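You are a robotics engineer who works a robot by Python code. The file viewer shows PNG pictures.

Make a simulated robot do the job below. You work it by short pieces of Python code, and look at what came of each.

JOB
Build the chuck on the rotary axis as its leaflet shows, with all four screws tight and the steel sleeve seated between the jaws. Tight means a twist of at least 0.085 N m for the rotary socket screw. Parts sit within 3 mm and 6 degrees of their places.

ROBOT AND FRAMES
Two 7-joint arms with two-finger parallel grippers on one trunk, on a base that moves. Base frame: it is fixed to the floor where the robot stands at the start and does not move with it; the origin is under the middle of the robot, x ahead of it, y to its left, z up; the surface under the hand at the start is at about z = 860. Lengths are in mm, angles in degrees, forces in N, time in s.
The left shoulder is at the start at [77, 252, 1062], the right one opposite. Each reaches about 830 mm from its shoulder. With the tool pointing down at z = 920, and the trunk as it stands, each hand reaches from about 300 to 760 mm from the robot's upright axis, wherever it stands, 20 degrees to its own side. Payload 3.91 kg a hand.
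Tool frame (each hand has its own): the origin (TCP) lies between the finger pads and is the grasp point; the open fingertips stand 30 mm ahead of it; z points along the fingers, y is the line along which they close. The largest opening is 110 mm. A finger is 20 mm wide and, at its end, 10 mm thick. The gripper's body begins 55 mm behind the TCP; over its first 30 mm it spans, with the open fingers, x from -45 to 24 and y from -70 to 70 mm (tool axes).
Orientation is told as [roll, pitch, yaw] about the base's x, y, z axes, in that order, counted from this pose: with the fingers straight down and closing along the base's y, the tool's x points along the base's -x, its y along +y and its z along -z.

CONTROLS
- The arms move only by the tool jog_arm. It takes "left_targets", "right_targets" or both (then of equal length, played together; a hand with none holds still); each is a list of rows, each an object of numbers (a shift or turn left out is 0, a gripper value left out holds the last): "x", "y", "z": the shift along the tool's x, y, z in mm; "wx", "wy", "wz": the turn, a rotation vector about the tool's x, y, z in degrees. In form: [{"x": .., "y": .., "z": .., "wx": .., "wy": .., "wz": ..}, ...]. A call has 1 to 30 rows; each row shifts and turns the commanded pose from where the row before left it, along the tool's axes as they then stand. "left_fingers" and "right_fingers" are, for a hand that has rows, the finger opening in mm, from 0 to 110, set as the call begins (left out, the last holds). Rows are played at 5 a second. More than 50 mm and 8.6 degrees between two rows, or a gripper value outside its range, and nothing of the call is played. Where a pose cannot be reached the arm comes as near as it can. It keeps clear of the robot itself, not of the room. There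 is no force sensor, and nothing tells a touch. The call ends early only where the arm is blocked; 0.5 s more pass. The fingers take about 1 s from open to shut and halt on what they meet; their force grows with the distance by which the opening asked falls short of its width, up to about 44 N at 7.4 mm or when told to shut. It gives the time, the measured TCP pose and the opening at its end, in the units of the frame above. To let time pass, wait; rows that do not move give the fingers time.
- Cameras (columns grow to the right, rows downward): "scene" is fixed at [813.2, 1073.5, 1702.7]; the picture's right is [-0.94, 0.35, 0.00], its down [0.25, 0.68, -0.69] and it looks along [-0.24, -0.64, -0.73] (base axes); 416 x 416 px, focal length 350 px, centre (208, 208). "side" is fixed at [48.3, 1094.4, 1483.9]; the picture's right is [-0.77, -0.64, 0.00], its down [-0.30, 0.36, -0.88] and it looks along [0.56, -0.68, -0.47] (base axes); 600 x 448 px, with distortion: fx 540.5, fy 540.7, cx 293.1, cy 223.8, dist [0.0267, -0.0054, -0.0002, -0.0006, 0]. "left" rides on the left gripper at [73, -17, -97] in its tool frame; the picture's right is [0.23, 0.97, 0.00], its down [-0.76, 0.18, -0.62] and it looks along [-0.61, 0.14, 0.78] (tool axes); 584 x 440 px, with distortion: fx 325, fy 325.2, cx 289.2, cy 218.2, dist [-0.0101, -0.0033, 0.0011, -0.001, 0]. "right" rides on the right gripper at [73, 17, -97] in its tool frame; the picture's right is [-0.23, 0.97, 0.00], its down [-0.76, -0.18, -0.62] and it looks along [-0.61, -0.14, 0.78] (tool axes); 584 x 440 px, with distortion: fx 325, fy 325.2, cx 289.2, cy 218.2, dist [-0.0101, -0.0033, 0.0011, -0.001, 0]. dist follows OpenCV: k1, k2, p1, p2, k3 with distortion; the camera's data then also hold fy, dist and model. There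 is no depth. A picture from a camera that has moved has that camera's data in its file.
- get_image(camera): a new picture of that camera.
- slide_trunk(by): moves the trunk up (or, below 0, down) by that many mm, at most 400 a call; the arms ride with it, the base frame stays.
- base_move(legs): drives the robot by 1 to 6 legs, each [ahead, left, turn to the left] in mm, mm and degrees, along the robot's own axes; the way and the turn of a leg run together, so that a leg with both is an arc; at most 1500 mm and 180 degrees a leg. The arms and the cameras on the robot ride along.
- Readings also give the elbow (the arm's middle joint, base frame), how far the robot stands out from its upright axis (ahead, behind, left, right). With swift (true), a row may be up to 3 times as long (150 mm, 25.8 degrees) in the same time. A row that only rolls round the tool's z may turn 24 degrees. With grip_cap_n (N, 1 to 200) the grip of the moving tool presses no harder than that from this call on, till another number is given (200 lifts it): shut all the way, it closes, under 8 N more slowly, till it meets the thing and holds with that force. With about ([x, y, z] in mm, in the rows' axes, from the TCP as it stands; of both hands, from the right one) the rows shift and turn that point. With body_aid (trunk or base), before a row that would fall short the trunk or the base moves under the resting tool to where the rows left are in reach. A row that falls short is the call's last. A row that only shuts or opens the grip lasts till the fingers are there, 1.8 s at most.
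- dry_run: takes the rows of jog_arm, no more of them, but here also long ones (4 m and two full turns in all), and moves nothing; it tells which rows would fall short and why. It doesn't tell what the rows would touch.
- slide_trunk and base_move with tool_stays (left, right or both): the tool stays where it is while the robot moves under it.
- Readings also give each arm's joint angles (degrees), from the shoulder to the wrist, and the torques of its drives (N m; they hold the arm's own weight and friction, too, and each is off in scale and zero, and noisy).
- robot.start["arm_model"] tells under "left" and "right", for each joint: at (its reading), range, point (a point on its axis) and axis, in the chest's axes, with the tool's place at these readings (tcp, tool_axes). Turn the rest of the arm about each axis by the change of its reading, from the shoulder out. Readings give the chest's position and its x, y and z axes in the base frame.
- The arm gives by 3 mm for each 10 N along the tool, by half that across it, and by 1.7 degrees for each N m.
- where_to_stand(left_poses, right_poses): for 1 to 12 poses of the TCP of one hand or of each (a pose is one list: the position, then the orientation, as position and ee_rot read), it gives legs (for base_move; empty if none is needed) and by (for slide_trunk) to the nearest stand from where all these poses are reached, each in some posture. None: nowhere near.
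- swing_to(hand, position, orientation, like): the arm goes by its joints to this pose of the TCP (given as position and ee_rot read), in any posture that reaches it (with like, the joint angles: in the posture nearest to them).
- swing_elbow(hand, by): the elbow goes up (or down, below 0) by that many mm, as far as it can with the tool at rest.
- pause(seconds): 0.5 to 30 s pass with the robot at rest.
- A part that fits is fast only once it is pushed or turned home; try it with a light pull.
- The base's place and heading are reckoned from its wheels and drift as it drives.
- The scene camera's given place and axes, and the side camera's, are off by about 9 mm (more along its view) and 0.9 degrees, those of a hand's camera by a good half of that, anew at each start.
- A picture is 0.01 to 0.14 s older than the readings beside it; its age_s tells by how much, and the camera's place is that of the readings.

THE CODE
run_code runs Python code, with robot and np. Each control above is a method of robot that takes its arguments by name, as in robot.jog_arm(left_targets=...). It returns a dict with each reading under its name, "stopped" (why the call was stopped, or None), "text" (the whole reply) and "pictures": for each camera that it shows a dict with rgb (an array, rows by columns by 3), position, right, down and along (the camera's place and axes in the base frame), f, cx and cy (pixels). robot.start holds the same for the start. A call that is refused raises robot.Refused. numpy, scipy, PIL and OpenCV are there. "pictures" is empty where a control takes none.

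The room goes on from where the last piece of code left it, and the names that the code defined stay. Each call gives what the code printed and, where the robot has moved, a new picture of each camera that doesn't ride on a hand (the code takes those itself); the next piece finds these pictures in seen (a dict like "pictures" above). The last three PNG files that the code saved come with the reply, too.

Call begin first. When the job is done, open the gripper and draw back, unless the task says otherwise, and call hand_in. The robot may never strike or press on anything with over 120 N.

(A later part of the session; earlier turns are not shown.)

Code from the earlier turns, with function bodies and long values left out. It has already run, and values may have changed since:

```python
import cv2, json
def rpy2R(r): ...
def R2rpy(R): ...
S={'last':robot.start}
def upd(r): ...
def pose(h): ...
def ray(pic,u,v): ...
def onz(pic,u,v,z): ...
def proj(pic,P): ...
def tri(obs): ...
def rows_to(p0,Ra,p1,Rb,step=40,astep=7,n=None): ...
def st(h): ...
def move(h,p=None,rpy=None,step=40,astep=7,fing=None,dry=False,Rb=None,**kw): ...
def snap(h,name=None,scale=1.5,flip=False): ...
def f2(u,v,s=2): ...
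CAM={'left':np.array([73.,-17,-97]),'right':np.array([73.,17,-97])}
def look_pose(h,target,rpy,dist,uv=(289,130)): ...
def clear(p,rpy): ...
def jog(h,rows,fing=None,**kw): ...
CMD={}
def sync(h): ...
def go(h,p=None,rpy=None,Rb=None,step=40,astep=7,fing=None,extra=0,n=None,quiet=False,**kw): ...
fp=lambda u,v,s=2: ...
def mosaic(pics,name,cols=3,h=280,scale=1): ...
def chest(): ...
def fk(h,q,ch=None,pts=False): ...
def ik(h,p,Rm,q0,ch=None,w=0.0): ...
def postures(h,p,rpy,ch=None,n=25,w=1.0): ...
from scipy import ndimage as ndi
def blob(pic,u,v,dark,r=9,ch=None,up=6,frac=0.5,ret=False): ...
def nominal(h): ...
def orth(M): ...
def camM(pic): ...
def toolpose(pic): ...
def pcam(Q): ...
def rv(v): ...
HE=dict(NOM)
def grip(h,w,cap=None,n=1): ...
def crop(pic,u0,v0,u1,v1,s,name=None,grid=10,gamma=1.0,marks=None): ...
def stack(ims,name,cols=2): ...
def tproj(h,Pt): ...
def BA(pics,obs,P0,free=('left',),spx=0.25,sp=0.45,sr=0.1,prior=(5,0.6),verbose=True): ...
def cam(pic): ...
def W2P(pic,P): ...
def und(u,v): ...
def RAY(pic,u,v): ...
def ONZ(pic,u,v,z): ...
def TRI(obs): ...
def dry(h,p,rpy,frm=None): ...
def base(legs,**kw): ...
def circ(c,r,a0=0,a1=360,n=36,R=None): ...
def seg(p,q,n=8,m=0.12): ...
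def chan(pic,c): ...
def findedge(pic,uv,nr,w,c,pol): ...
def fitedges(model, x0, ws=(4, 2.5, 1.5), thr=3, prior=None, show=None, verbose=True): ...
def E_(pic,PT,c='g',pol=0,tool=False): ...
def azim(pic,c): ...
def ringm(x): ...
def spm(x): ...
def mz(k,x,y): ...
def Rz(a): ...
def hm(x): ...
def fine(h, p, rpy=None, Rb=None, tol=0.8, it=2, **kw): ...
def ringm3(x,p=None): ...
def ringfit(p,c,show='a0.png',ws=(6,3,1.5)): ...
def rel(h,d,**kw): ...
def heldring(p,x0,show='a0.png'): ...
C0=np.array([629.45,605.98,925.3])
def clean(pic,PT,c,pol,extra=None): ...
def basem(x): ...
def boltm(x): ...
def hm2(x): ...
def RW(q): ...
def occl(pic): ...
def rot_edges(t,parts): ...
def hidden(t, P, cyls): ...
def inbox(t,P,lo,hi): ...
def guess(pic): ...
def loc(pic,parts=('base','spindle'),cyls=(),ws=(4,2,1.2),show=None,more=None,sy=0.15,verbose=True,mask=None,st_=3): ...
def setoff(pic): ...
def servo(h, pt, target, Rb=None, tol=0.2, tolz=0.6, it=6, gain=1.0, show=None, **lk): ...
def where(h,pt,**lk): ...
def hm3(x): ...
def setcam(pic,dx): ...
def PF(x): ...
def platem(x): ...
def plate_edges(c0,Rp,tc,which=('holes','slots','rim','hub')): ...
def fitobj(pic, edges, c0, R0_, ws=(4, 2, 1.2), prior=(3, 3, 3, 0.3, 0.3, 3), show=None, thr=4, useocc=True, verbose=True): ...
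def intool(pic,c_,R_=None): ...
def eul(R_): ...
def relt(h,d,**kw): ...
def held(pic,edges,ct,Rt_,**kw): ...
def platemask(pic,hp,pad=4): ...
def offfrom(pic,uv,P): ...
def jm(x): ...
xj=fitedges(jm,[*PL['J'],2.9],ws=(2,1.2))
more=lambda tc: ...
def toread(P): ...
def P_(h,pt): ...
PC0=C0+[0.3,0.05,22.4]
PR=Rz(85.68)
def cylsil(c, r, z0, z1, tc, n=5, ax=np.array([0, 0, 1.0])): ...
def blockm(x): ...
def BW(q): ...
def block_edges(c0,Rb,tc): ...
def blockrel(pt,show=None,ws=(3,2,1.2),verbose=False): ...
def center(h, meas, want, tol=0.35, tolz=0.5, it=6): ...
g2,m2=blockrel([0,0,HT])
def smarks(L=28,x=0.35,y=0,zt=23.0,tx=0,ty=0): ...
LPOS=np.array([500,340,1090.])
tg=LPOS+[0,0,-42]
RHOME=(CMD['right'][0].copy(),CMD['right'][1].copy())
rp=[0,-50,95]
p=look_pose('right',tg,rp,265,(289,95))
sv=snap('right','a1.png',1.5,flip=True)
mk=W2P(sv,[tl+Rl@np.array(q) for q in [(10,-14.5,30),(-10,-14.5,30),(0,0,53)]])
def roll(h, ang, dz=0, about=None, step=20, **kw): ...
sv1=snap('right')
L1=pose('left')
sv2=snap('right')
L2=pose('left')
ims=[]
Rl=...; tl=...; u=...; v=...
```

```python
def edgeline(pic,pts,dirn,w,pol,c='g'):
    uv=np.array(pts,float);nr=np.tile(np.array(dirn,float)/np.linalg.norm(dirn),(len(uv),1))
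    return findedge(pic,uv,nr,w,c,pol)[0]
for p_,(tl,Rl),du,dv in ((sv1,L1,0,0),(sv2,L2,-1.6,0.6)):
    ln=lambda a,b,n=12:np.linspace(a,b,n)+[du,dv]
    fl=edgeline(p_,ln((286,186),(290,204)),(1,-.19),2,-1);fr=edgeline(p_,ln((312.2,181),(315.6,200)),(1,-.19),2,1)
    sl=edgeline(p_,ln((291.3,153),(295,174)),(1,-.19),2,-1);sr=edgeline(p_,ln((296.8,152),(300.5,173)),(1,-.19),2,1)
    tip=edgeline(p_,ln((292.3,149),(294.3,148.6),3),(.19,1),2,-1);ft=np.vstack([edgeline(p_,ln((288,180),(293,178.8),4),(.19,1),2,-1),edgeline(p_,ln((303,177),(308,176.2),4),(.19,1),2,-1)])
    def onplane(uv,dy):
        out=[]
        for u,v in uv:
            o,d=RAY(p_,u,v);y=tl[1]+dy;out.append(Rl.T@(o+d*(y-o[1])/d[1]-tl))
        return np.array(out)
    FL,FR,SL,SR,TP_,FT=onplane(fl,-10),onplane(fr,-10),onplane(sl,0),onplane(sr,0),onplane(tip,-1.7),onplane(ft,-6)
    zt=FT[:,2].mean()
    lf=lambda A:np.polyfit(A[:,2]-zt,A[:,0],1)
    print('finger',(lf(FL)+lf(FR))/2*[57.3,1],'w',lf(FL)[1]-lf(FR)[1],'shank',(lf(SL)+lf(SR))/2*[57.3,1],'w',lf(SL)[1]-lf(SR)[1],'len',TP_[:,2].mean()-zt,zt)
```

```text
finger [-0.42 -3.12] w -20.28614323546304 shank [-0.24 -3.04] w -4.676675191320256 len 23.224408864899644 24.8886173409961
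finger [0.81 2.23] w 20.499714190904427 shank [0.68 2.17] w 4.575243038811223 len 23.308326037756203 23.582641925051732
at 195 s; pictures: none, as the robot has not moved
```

```python
go('right',[470,120,1150],[0,-20,45],quiet=True)
go('right',RHOME[0]+[0,-20,-10],Rb=RHOME[1])
roll('left',-180)
go('left',[600,560,1060],[0,0,0],quiet=True)
roll('left',-90)
def plmore(which=('holes','slots','rim'),jaw=True):
    return lambda tc:plate_edges(PC0,PR,tc,which)+([(circ(xj[:3],xj[3],n=12),'b',1)] if jaw else [])
def screwmask(zt=23,ztip=53.3):
    m=np.zeros((440,584),np.uint8)
    pts=np.vstack([tproj('left',circ([0,0,z],r_,n=14)[0]) for z,r_ in [(zt,5),(zt+7,5),(ztip,3)]])
    cv2.fillConvexPoly(m,cv2.convexHull(np.round(pts).astype(np.int32)),1)
    return ndi.binary_dilation(m>0,iterations=2)
LK=dict(parts=('base',),cyls=[(C0[:2],55,925,930)],more=plmore(),mask=screwmask())
go('left',toread(PC0+[0,0,53.3+14]),[0,0,90],step=25,extra=1)
pic=snap('left','a1.png',1.5);loc(pic,show='a0.png',**LK);print(pic['true'][0]-PC0)
def fittip(pic,ztip=53.3,show=None,x0=(0,0)):
    def m(x):
        tc=HE['left'][0];c_=np.array([x[0],x[1],0]);ax=np.array([0,0,-1.]);Rr=np.diag([1,-1,-1.])
        s=cylsil(c_,x[2],-ztip+1.5,-ztip+14,tc,6,ax)
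        return [E_(pic,q,'g',1,1) for q in s]+[E_(pic,circ(c_+[0,0,ztip],x[2],13-55,13+55,7,Rr),'g',1,1)]
    return fitedges(m,[*x0,2.35],ws=(2.5,1.5),show=show)
tip=fittip(pic);fittip(g2,show='a2.png')
```

```text
right [ 427.5   31.  1140.1] [0.0, 0.3, 0.2] err [-1.3  0.2 -0.4] [-0.2  0.2 -0.1] g 109.7 J [ 164   64  -84  120  131 -116   67] elb [ 301 -208 1183]
left [ 633.6  606.9 1014.9] [0.2, 0.2, 89.9] err [-1.78 -0.25 -0.98] [-0.2  0.2 -0.1] g 8.9 J [ 152   46 -108   93  110  -93  134] elb [ 392  804 1180]
fit [ 0.59  0.26  0.27  0.04 -0.09 -0.  ] n 56 med 0.18 inl 1.0
[-1.78 -0.71 67.46]
fit [0.36 0.25 2.94] n 19 med 0.13 inl 1.0
fit [0.53 0.32 2.76] n 19 med 0.12 inl 1.0
at 206 s; pictures: scene, side, a1.png, a0.png, a2.png
```

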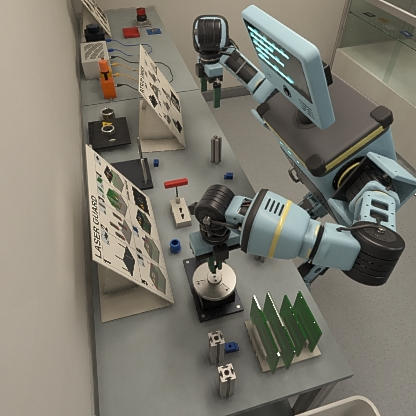

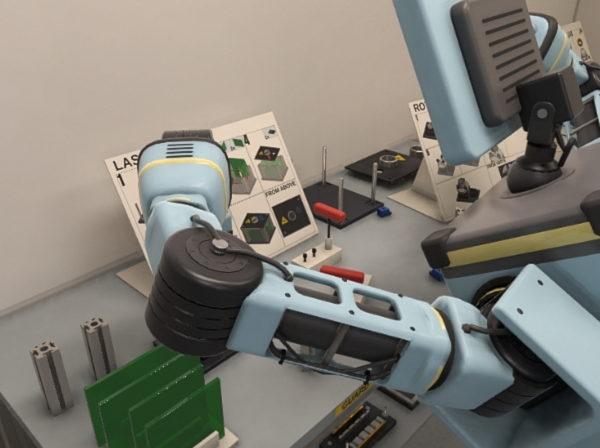

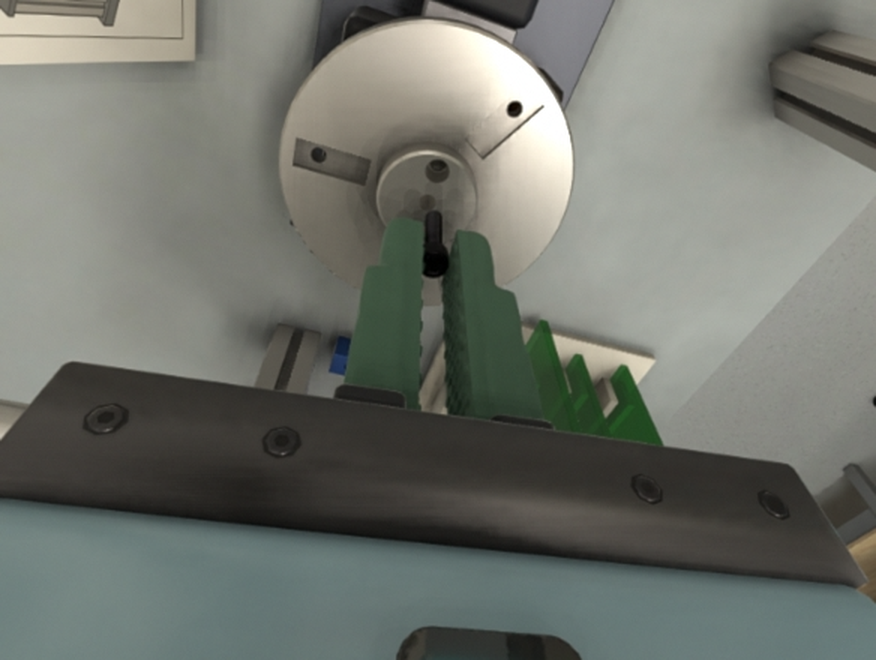

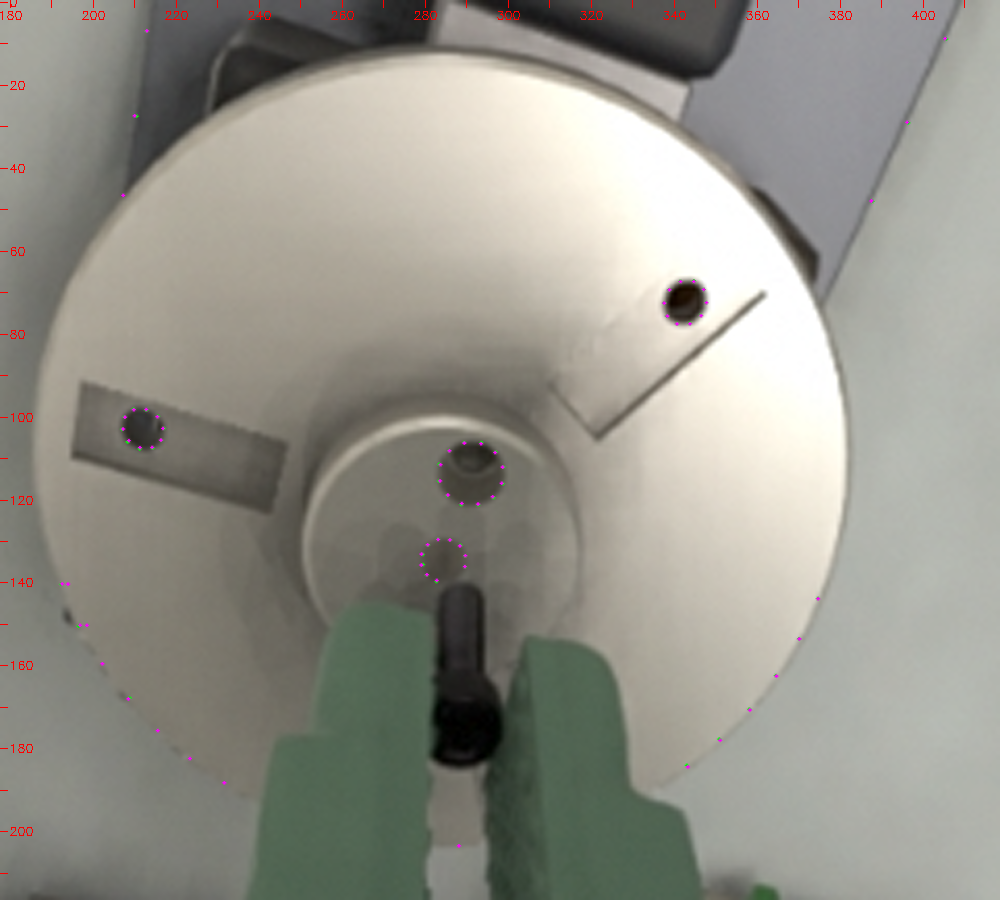

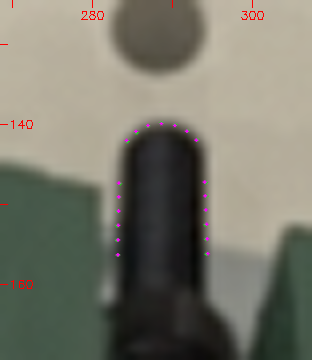

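```python
def locrel(P,h='left',show=None):
    pic=snap(h);loc(pic,verbose=False,show=show,**LK);return pic,intool(pic,np.array(P,float))
def descend(h,meas,want,steps,maxlag=2.0,gain=0.35):
    # want: tool point that should meet the target; prints the depth past the target and the lag
    pic,m=meas();m0=m[2];tot=0;want=np.array(want,float)
    for dz in steps:
        e=(m-want)*gain
        r=relt(h,[e[0],e[1],dz],quiet=True,step=max(1.0,abs(dz)/4));tot+=dz
        pic,m=meas();lag=tot-(m0-m[2])
        print('  xy',(m-want)[:2],'depth',round(want[2]-m[2],2),'lag',round(lag,2),'t7',r[h+'_joint torques'][6],'g',r[h+'_grip_width'])
        if lag>maxlag or r.get('bad'): break
    return pic,m,lag
tp_=np.array([0.45,0.28,53.3])
pic,m=center('left',lambda:locrel(PC0),tp_+[0,0,2.2],tol=0.25,it=8)
crop(pic,255,110,325,190,10,'a0.png',gamma=0.6,marks=W2P(pic,circ(PC0,3.04,n=16)[0]));
```

```text
m [-0.8  -1.79 67.55]
  m [ 0.24  1.9  55.82]
  m [ 0.87  0.67 54.42]
  m [ 0.95  0.68 55.23]
  m [ 0.86  0.74 55.53]
  m [ 0.84  0.74 55.56]
  m [ 0.45 -0.17 55.51]
  m [ 0.44  0.02 55.32]
at 209 s; pictures: scene, side, a0.png
```

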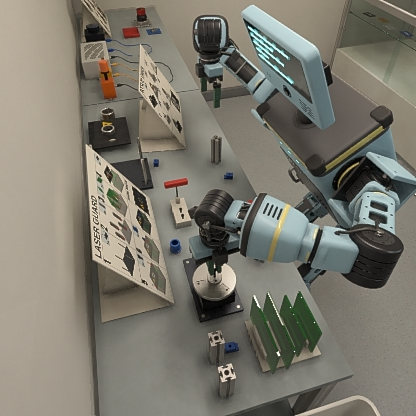

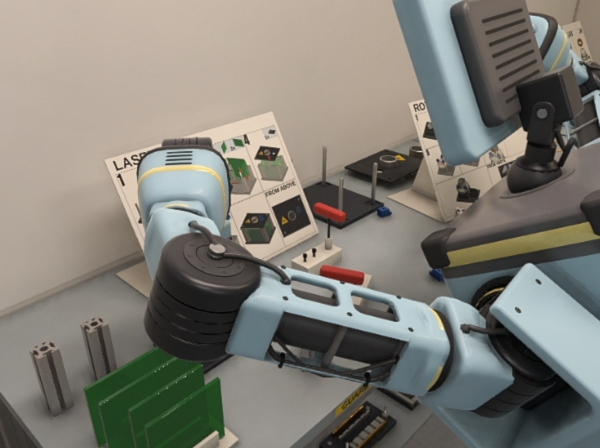

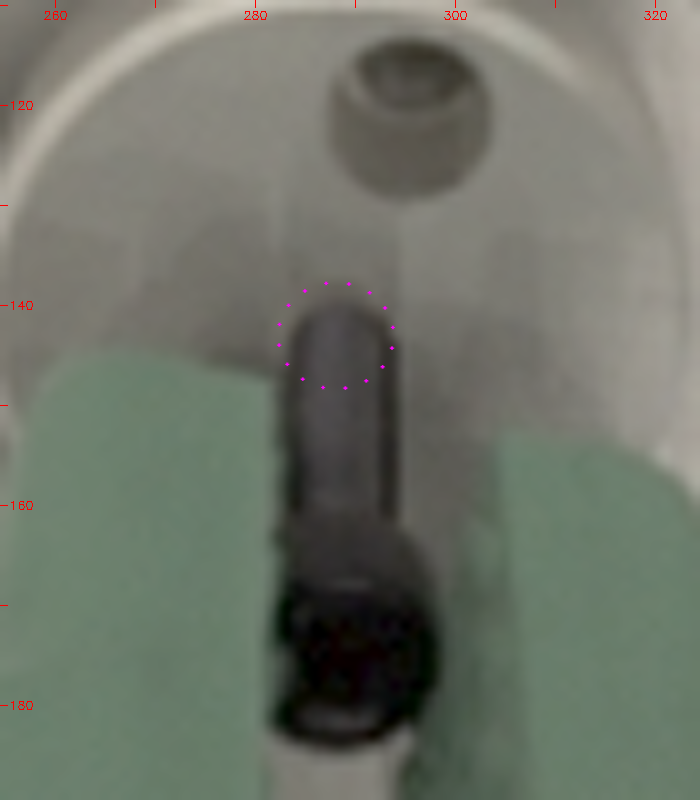

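```python
pic,m,lag=descend('left',lambda:locrel(PC0),tp_,[1]*6,maxlag=1.6)
crop(pic,255,110,325,190,10,'a0.png',gamma=0.6,marks=W2P(pic,circ(PC0,3.04,n=16)[0]));
```

```text
xy [-0.1  -0.78] depth -0.52 lag -0.62 t7 0.08 g 8.9
  xy [-0.35  0.11] depth 0.51 lag -0.66 t7 0.0 g 8.9
  xy [0.51 0.52] depth 0.51 lag 0.35 t7 0.06 g 8.9
  xy [ 0.61 -0.06] depth 2.19 lag -0.33 t7 0.07 g 8.9
  xy [0.49 0.02] depth 3.59 lag -0.73 t7 0.05 g 8.9
  xy [-0.35 -0.31] depth 4.11 lag -0.26 t7 0.1 g 8.9
at 213 s; pictures: scene, side, a0.png
```

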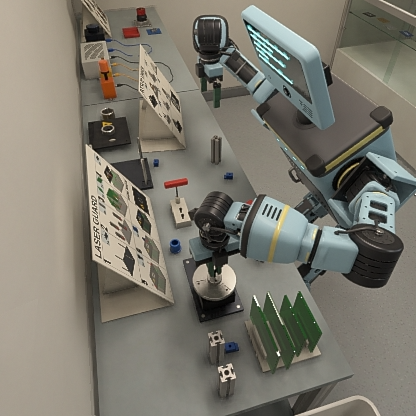

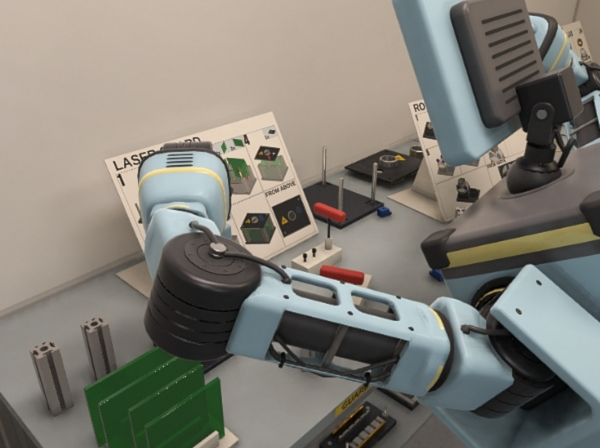

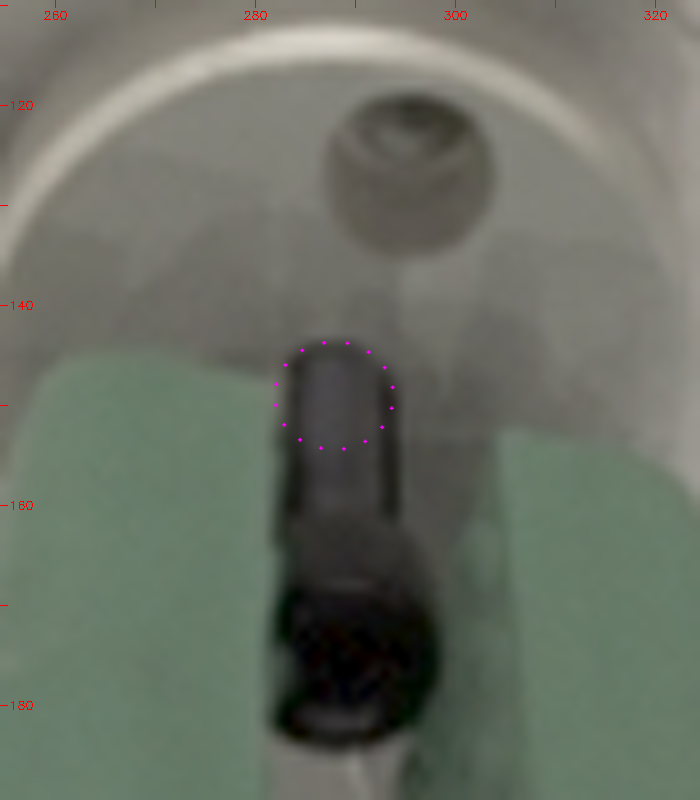

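```python
pic,m,lag=descend('left',lambda:locrel(PC0),tp_,[3,3,3,2,2,2,1.5],maxlag=1.8,gain=0.25)
crop(pic,255,120,325,200,10,'a0.png',gamma=0.6,marks=W2P(pic,circ(PC0,3.04,n=16)[0]));
```

```text
xy [ 0.42 -0.02] depth 7.39 lag -0.23 t7 0.05 g 8.9
  xy [ 0.26 -0.1 ] depth 10.85 lag -0.69 t7 0.07 g 8.9
  xy [-0.26 -0.26] depth 14.13 lag -0.96 t7 0.06 g 8.9
  xy [-0.27 -0.16] depth 15.52 lag -0.35 t7 0.04 g 8.9
  xy [-0.24 -0.13] depth 17.73 lag -0.56 t7 0.05 g 8.9
  xy [-0.16 -0.29] depth 18.8 lag 0.36 t7 -0.02 g 8.9
  xy [-0.35 -0.47] depth 20.21 lag 0.46 t7 0.09 g 8.9
at 219 s; pictures: scene, side, a0.png
```

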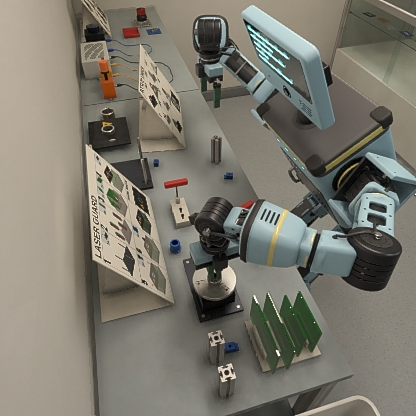

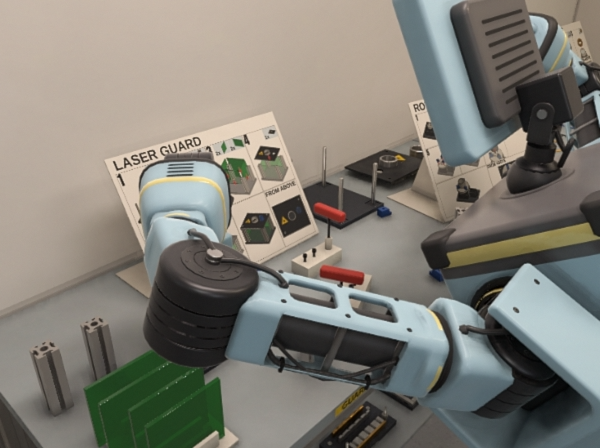

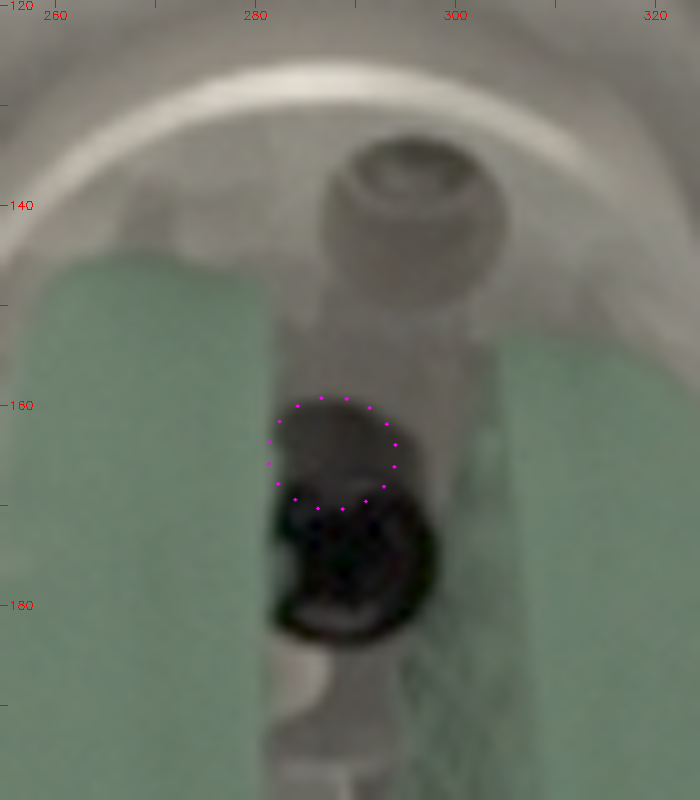

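```python
pic,m,lag=descend('left',lambda:locrel(PC0),tp_,[1.5],maxlag=1.8,gain=0.25)
grip('left',20,n=2)
h0=snap('left');loc(h0,verbose=False,**LK)
rel('left',[0,0,12],quiet=True,step=6)
grip('left',50)
LK['mask']=None
def headmask(pic,Ps,z0=0,z1=12):
    m=np.zeros((440,584),np.uint8)
    for P in Ps:
        pts=np.vstack([W2P(pic,circ(np.array(P)+[0,0,z],5.2,n=14)[0]) for z in (z0,z1)])
        cv2.fillConvexPoly(m,cv2.convexHull(np.round(pts).astype(np.int32)),1)
    return ndi.binary_dilation(m>0,iterations=2)
def plmore(which=('dowels','slots','rim'),jaw=True,slots=(0,1,2)):
    def f(tc):
        L=plate_edges(PC0,PR,tc,('holes',))[:2] if 'dowels' in which else []
        sl=plate_edges(PC0,PR,tc,('slots',));L+=[sl[k] for k in slots]
        if 'rim' in which: L+=plate_edges(PC0,PR,tc,('rim',))
        return L+([(circ(xj[:3],xj[3],n=12),'b',1)] if jaw else [])
    return f
LK=dict(parts=('base',),cyls=[(C0[:2],55,925,930),(PC0[:2],5.5,PC0[2],PC0[2]+11)],more=plmore())
h1=snap('left');loc(h1,**LK)
def headz(pic,P,z0,show=None,verbose=False):
    # height of the head's top above P, from the far rim of the head
    A=azim(pic,P)
    x=fitedges(lambda x:[E_(pic,circ(np.array(P)+[x[1],x[2],x[0]],4.68,A+85,A+275,14),'log',1)],[z0,0,0],ws=(4,2,1.2),prior=[5,.1,.1],show=show,verbose=verbose)
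    return x[0]
print(headz(h0,PC0,8.3),headz(h1,PC0,8.3))
ims=[]
for p in (h0,h1):
    u,v=W2P(p,PC0+[0,0,6])[0].astype(int);ims.append(crop(p,u-30,v-30,u+30,v+30,12,gamma=0.5,marks=W2P(p,circ(PC0+[0,0,8.3],4.68,n=16)[0])))
stack(ims,'a0.png')
```

```text
xy [-0.36 -0.44] depth 20.24 lag 1.49 t7 0.06 g 8.9
fit [ 0.77 -0.15  1.24 -0.02 -0.07  0.01] n 61 med 0.17 inl 1.0
9.48195652142453 9.229090933244684
at 222 s; pictures: scene, side, a0.png
```

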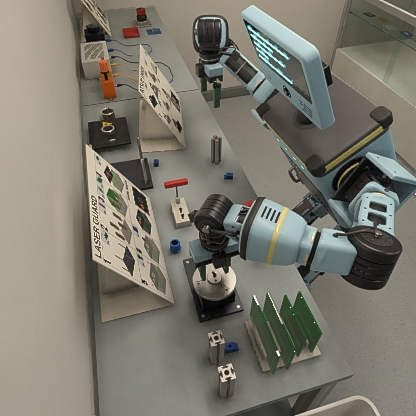

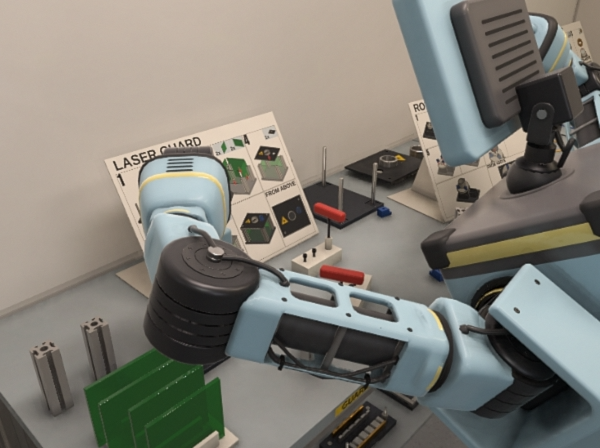

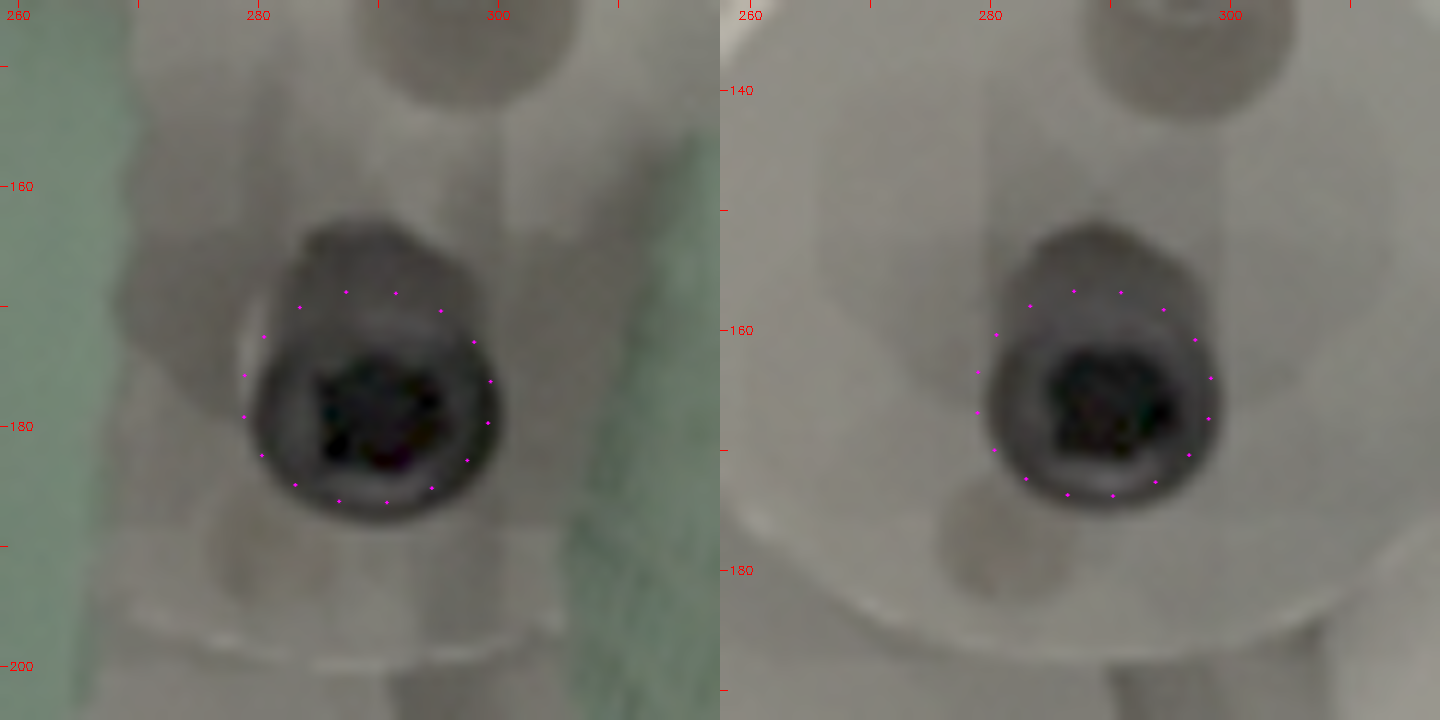

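```python
def tq(h='left',n=6):
    v=[]
    for k in range(n): v.append(upd(robot.pause(seconds=0.5))[h+'_joint torques'][6])
    return round(float(np.mean(v)),3)
AX=(PC0+C0)/2;AX[2]=PC0[2]
roll('left',-20,fing=22)
pic,m=center('left',lambda:locrel(AX),[0.1,0.1,34.6],tol=0.4)
print('z',headz(pic,AX,9.5),'t0',tq())
print(grip('left',0,cap=12))
relt('left',[0,0,1.0],quiet=True)
for k in range(5):
    r=roll('left',60,step=15);pic,m=locrel(AX)
    print(m,r['left_joint torques'][6],r['left_grip_width'],r['left_joint angles'][6],round(headz(pic,AX,9.5),2))
print(tq())
grip('left',22,n=2)
pe=snap('left');loc(pe,verbose=False,**LK)
relt('left',[0,0,-3],quiet=True)
roll('left',-300)
pic,m=locrel(AX);print('z',headz(pic,AX,9.0))
ims=[]
for p in (pe,pic):
    u,v=W2P(p,PC0+[0,0,6])[0].astype(int);ims.append(crop(p,u-30,v-30,u+30,v+30,12,gamma=0.5,marks=W2P(p,circ(AX+[0,0,9.3],4.68,n=16)[0])))
stack(ims,'a0.png')
```

```text
m [-0.62  0.58 42.4 ]
  m [ 0.5  -0.65 33.68]
  m [ 0.81  0.41 34.69]
  m [ 0.41  1.17 34.47]
  m [ 0.36  1.18 34.52]
  m [ 0.23 -0.28 34.32]
z 9.385679972085354 t0 0.073
8.9
[ 0.19 -0.21 33.92] 0.13 8.8 95.6 8.77
[-0.01  0.06 33.75] 0.02 8.8 36.1 8.16
[ 0.17  0.27 33.51] 0.02 8.8 -23.3 7.99
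[ 0.37  0.35 33.62] 0.0 8.8 -82.6 8.39
[ 0.57  0.02 33.34] 0.11 8.8 -142.8 8.21
0.067
z 8.670998728989584
at 244 s; pictures: scene, side, a0.png
```

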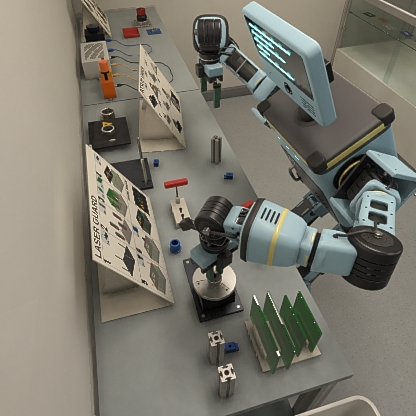

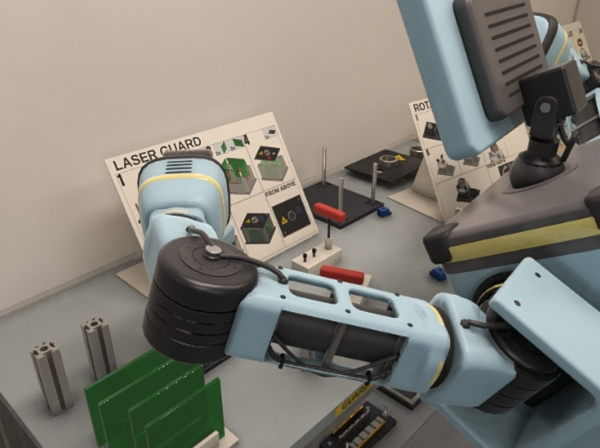

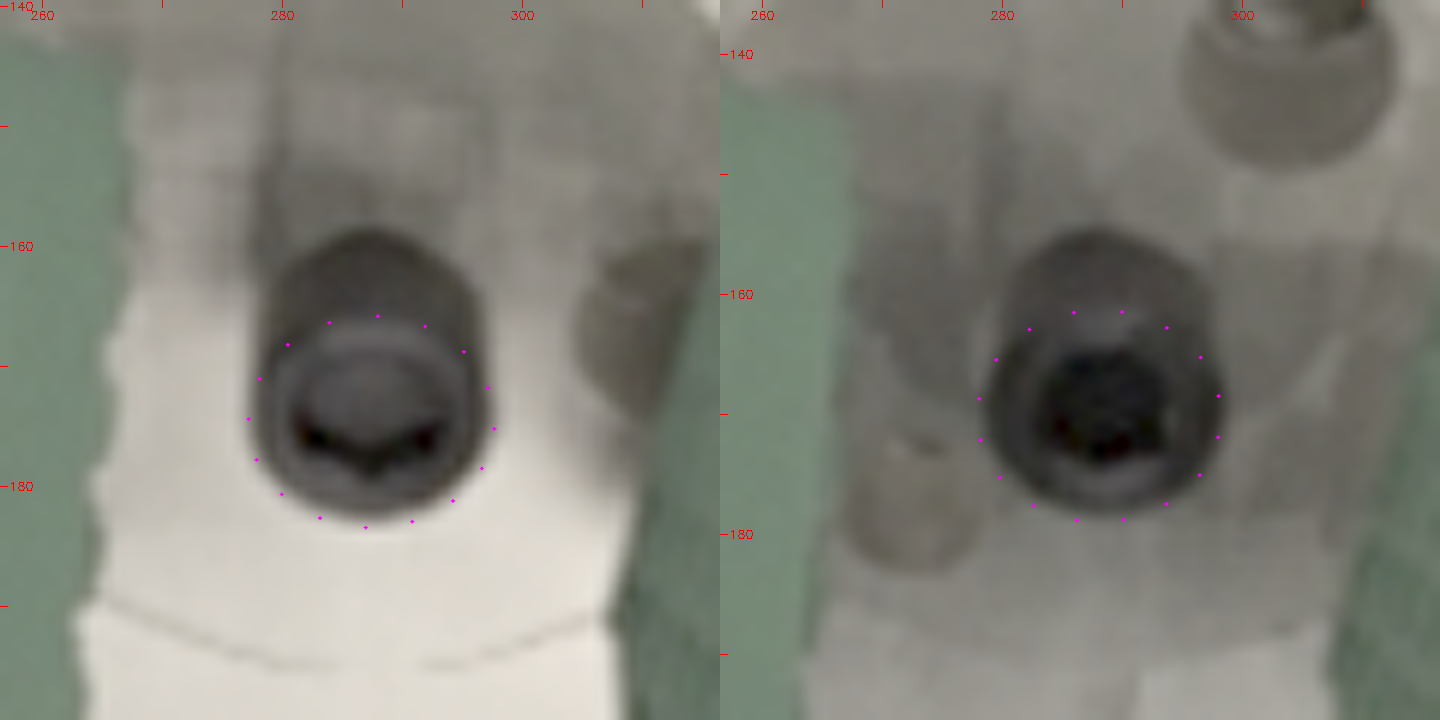

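```python
def stroke(P,z,cap=10,ang=300,pre=0.9,op=22,verbose=True):
    pic,m=center('left',lambda:locrel(P),[0.15,0.1,30+max(2.3,z-4.6)],tol=0.55,tolz=0.45,it=5)
    g=grip('left',0,cap=cap)
    relt('left',[0,0,pre*0.6],quiet=True)
    out=[]
    for k in range(3):
        r=roll('left',ang/3,step=17);out.append(r['left_joint torques'][6])
        if r.get('bad'): break
        if k==0: relt('left',[0,0,pre*0.4],quiet=True)
    pic,m=locrel(P);t=tq(n=4)
    grip('left',op,n=2)
    pe=snap('left');loc(pe,verbose=False,**LK);ze=headz(pe,P,z-0.7)
    relt('left',[0,0,-3],quiet=True)
    roll('left',-ang,step=23)
    pic,m2=locrel(P);z2=headz(pic,P,z-0.7)
    print('g',g,'end',m,'tq',out,t,'z',round(ze,2),round(z2,2))
    u,v=W2P(pe,np.array(P)+[0,0,z2-2])[0].astype(int)
    return z2,crop(pe,u-20,v-20,u+20,v+20,12,gamma=0.5)
z=8.67;ims=[]
for k in range(3):
    z,im=stroke(AX,z);ims.append(im)
stack(ims,'a0.png',3)
```

```text
m [ 0.15 -0.07 37.33]
  m [-0.    0.51 34.22]
g 8.6 end [ 0.52  0.   32.9 ] tq [-0.01, 0.02, 0.11] 0.105 z 7.63 7.77
  m [-0.02 -0.03 35.76]
  m [ 0.02 -0.03 33.67]
  m [ 0.04 -0.08 33.6 ]
g 8.7 end [ 0.4   0.01 32.44] tq [0.01, 0.05, 0.13] 0.07 z 6.8 7.06
  m [ 0.8   0.08 35.54]
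  m [ 0.17 -0.3  31.97]
  m [-0.45  0.35 32.93]
  m [-0.42  0.37 33.  ]
  m [-0.52  0.42 33.09]
g 8.6 end [ 0.6   0.01 31.31] tq [0.01, 0.07, 0.05] 0.055 z 5.78 6.17
at 288 s; pictures: scene, side, a0.png
```

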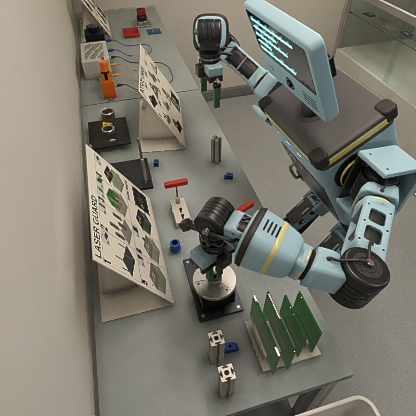

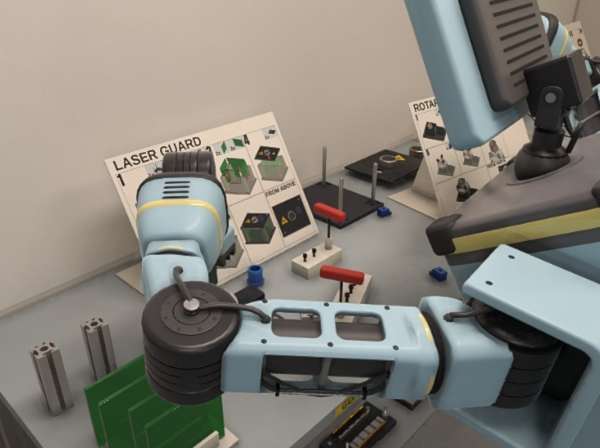

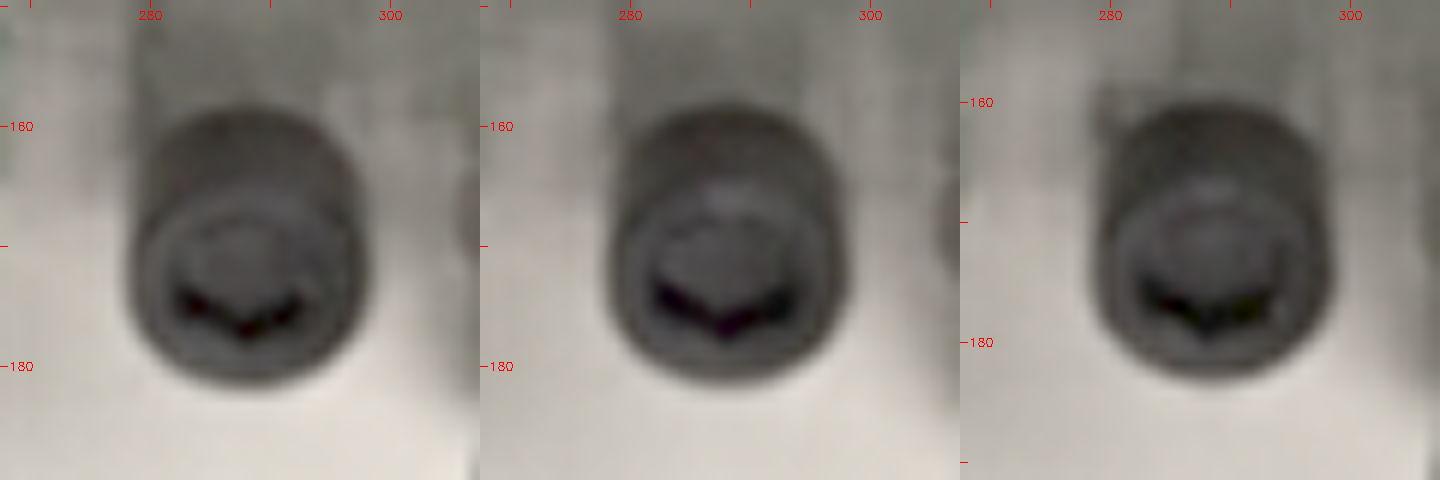

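```python
print(S['last']['chest position'],S['last']['left_joint angles'])
pic,m=center('left',lambda:locrel(AX),[0.15,0.1,32.1],tol=0.55,tolz=0.45,it=5)
print(grip('left',0,cap=10))
relt('left',[0,0,0.5],quiet=True)
ims=[]
for k in range(10):
    r=roll('left',30,step=15);t=tq(n=4);pic,m=locrel(AX)
    print(30*k+30,m,r['left_joint torques'][6],t,r['left_grip_width'])
    ims.append(crop(pic,270,155,306,191,9,gamma=0.4,grid=0))
stack(ims,'a0.png',5)
```

```text
[153.5, 330.3, 1091.7] [127.7, 48.2, -84.0, 95.4, 95.6, -100.3, 157.7]
  m [-0.05  0.76 34.28]
  m [ 0.   -0.65 31.9 ]
  m [ 0.77 -0.03 31.98]
  m [ 0.85 -0.03 31.86]
  m [ 0.22 -0.66 31.8 ]
8.2
30 [-0.12 -0.16 31.91] 0.05 0.078 8.2
60 [-0.18 -0.14 31.69] 0.07 0.083 8.2
90 [-0.28 -0.1  31.5 ] 0.03 0.055 8.2
120 [-0.28  0.03 31.5 ] 0.05 0.06 8.2
150 [-0.28  0.11 31.4 ] 0.01 0.07 8.2
180 [-0.13  0.23 31.35] 0.13 0.08 8.2
210 [-0.01  0.28 31.52] 0.0 0.055 8.2
240 [-0.07  0.31 31.77] 0.05 0.062 8.9
270 [-0.28  0.19 31.88] 0.0 0.042 9.1
300 [-0.24  0.08 32.54] 0.07 0.075 7.9
at 320 s; pictures: scene, side, a0.png
```

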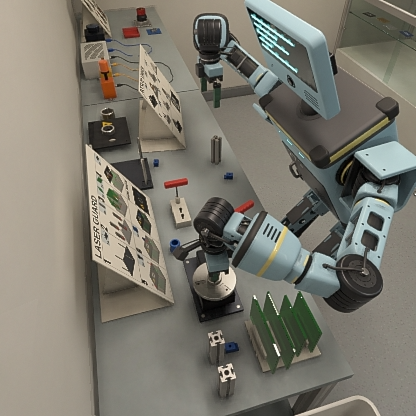

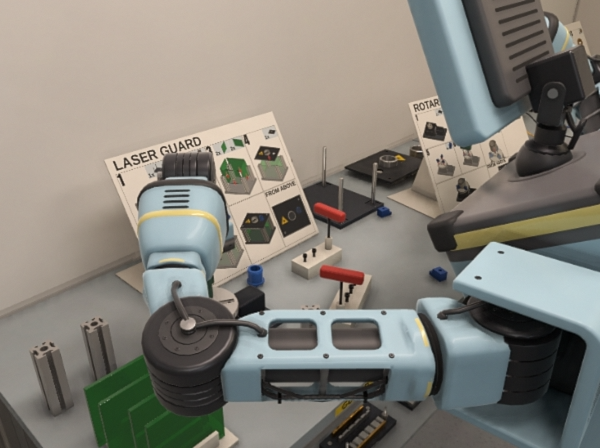

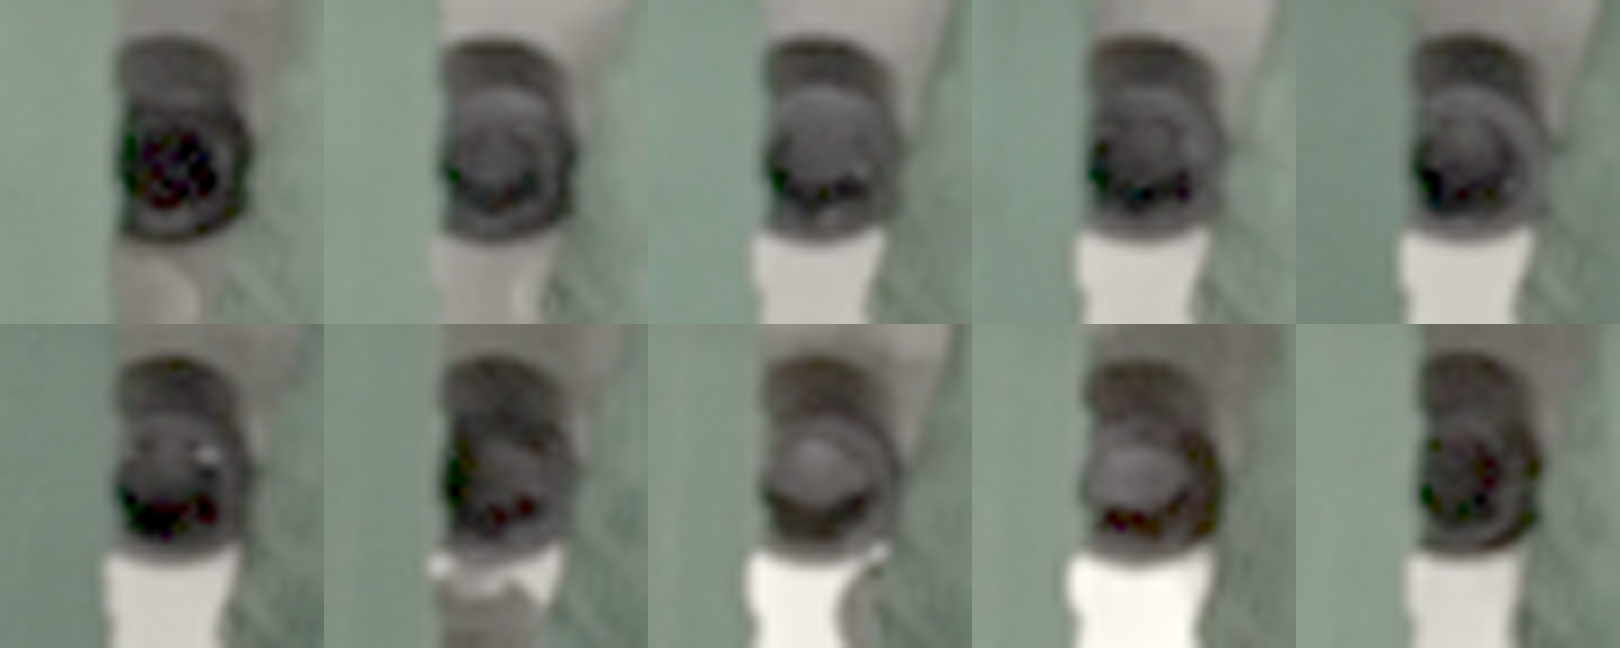

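```python
grip('left',22,n=2)
relt('left',[0,0,-4],quiet=True)
grip('left',50)
HV=[]
for k in range(5):
    pic=snap('left');loc(pic,verbose=False,**LK);HV.append(pic);print(R2rpy(pic['true'][1])[2].round(1),round(headz(pic,AX,5.5),2))
    if k<4: roll('left',-50,step=23)
ims=[]
for p in HV:
    u,v=W2P(p,AX+[0,0,4])[0].astype(int);ims.append(crop(p,u-18,v-18,u+18,v+18,14,gamma=0.4))
stack(ims,'a0.png',3)
st('left')
```

```text
170.3 5.33
-139.5 4.82
-89.4 4.74
-39.3 4.67
10.7 4.72
left [635.1, 608.0, 982.5] [-0.2, 0.0, 10.4] grip 49.9 J [118.1, 47.1, -72.9, 95.4, 90.1, -105.4, 58.3] t 327.4
at 327 s; pictures: scene, side, a0.png
```

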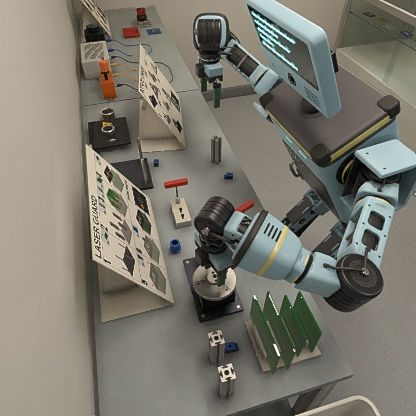

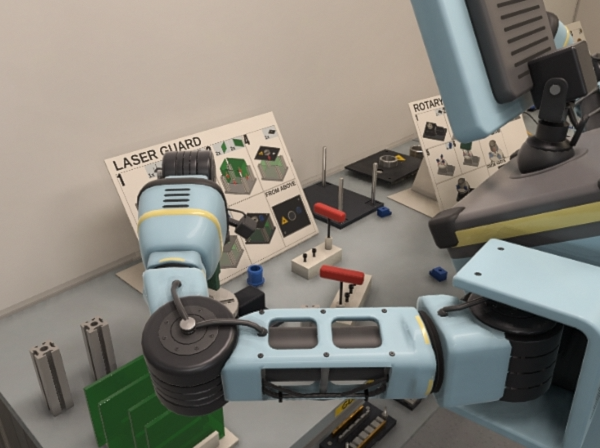

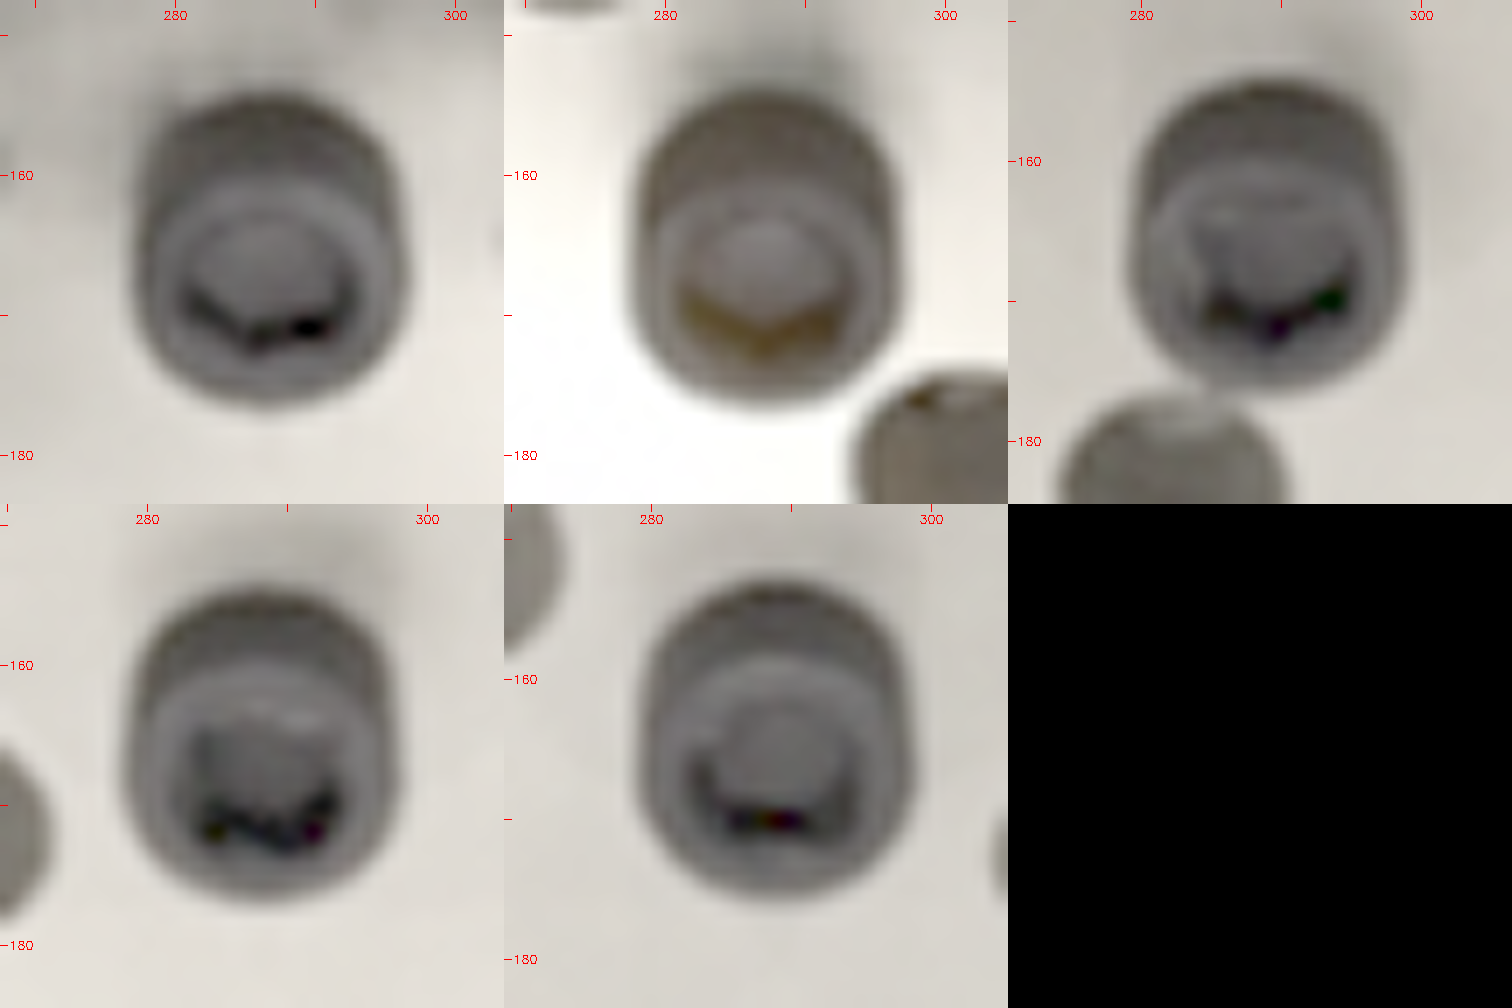

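```python
go('left',[620,590,1060],[0,0,0],quiet=True,step=30)
KP=np.array([476.3,433.9,965.])
KV=[]
for rp,dist,uv in [([0,0,-75],200,(289,110)),([0,0,-10],200,(289,100)),([0,0,75],200,(289,110)),([0,-25,100],230,(289,130))]:
    p=look_pose('left',KP,rp,dist,uv); p[2]=max(p[2],1045)
    r=go('left',p,rp,extra=1,fing=100)
    KV.append(snap('left'))
    if r.get('bad'): break
mosaic(KV,'a0.png',2,280,1.4)
```

```text
left [ 479.3  430.9 1054.9] [0.0, -0.2, -75.1] err [-0.15  1.45 -0.62] [-0.19 -0.05 -0.1 ] g 100.0 J [ 140   31  -78  118  114 -101   15] elb [ 453  730 1174]
left [ 487.   434.6 1055.4] [-0.2, -0.1, -9.9] err [ 0.17 -0.57 -1.96] [-0.21 -0.06  0.1 ] g 100.0 J [148  33 -88 117 117 -94  75] elb [ 437  740 1204]
left [ 475.6  438.9 1054.3] [0.0, 0.0, 75.2] err [-0.2  -0.43 -1.22] [0.  0.  0.2] g 100.0 J [156  34 -96 119 121 -88 158] elb [ 415  741 1240]
STOPPED None ['left hand out of reach, approached as far as the arm can: row 6 (row 6: joint 1, 7 at its end (1 is at the shoulder); short by 6.0 mm and 3.0 degrees)']
left [ 490.2  375.8 1059.8] [0.8, -22.5, 97.8] err [-0.17  3.7  -1.24] [-2.58  0.34 -1.88] g 100.0 J [ 169    5 -114   99  135  -94  173] elb [ 404  586 1314]
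at 338 s; pictures: scene, side, a0.png
```

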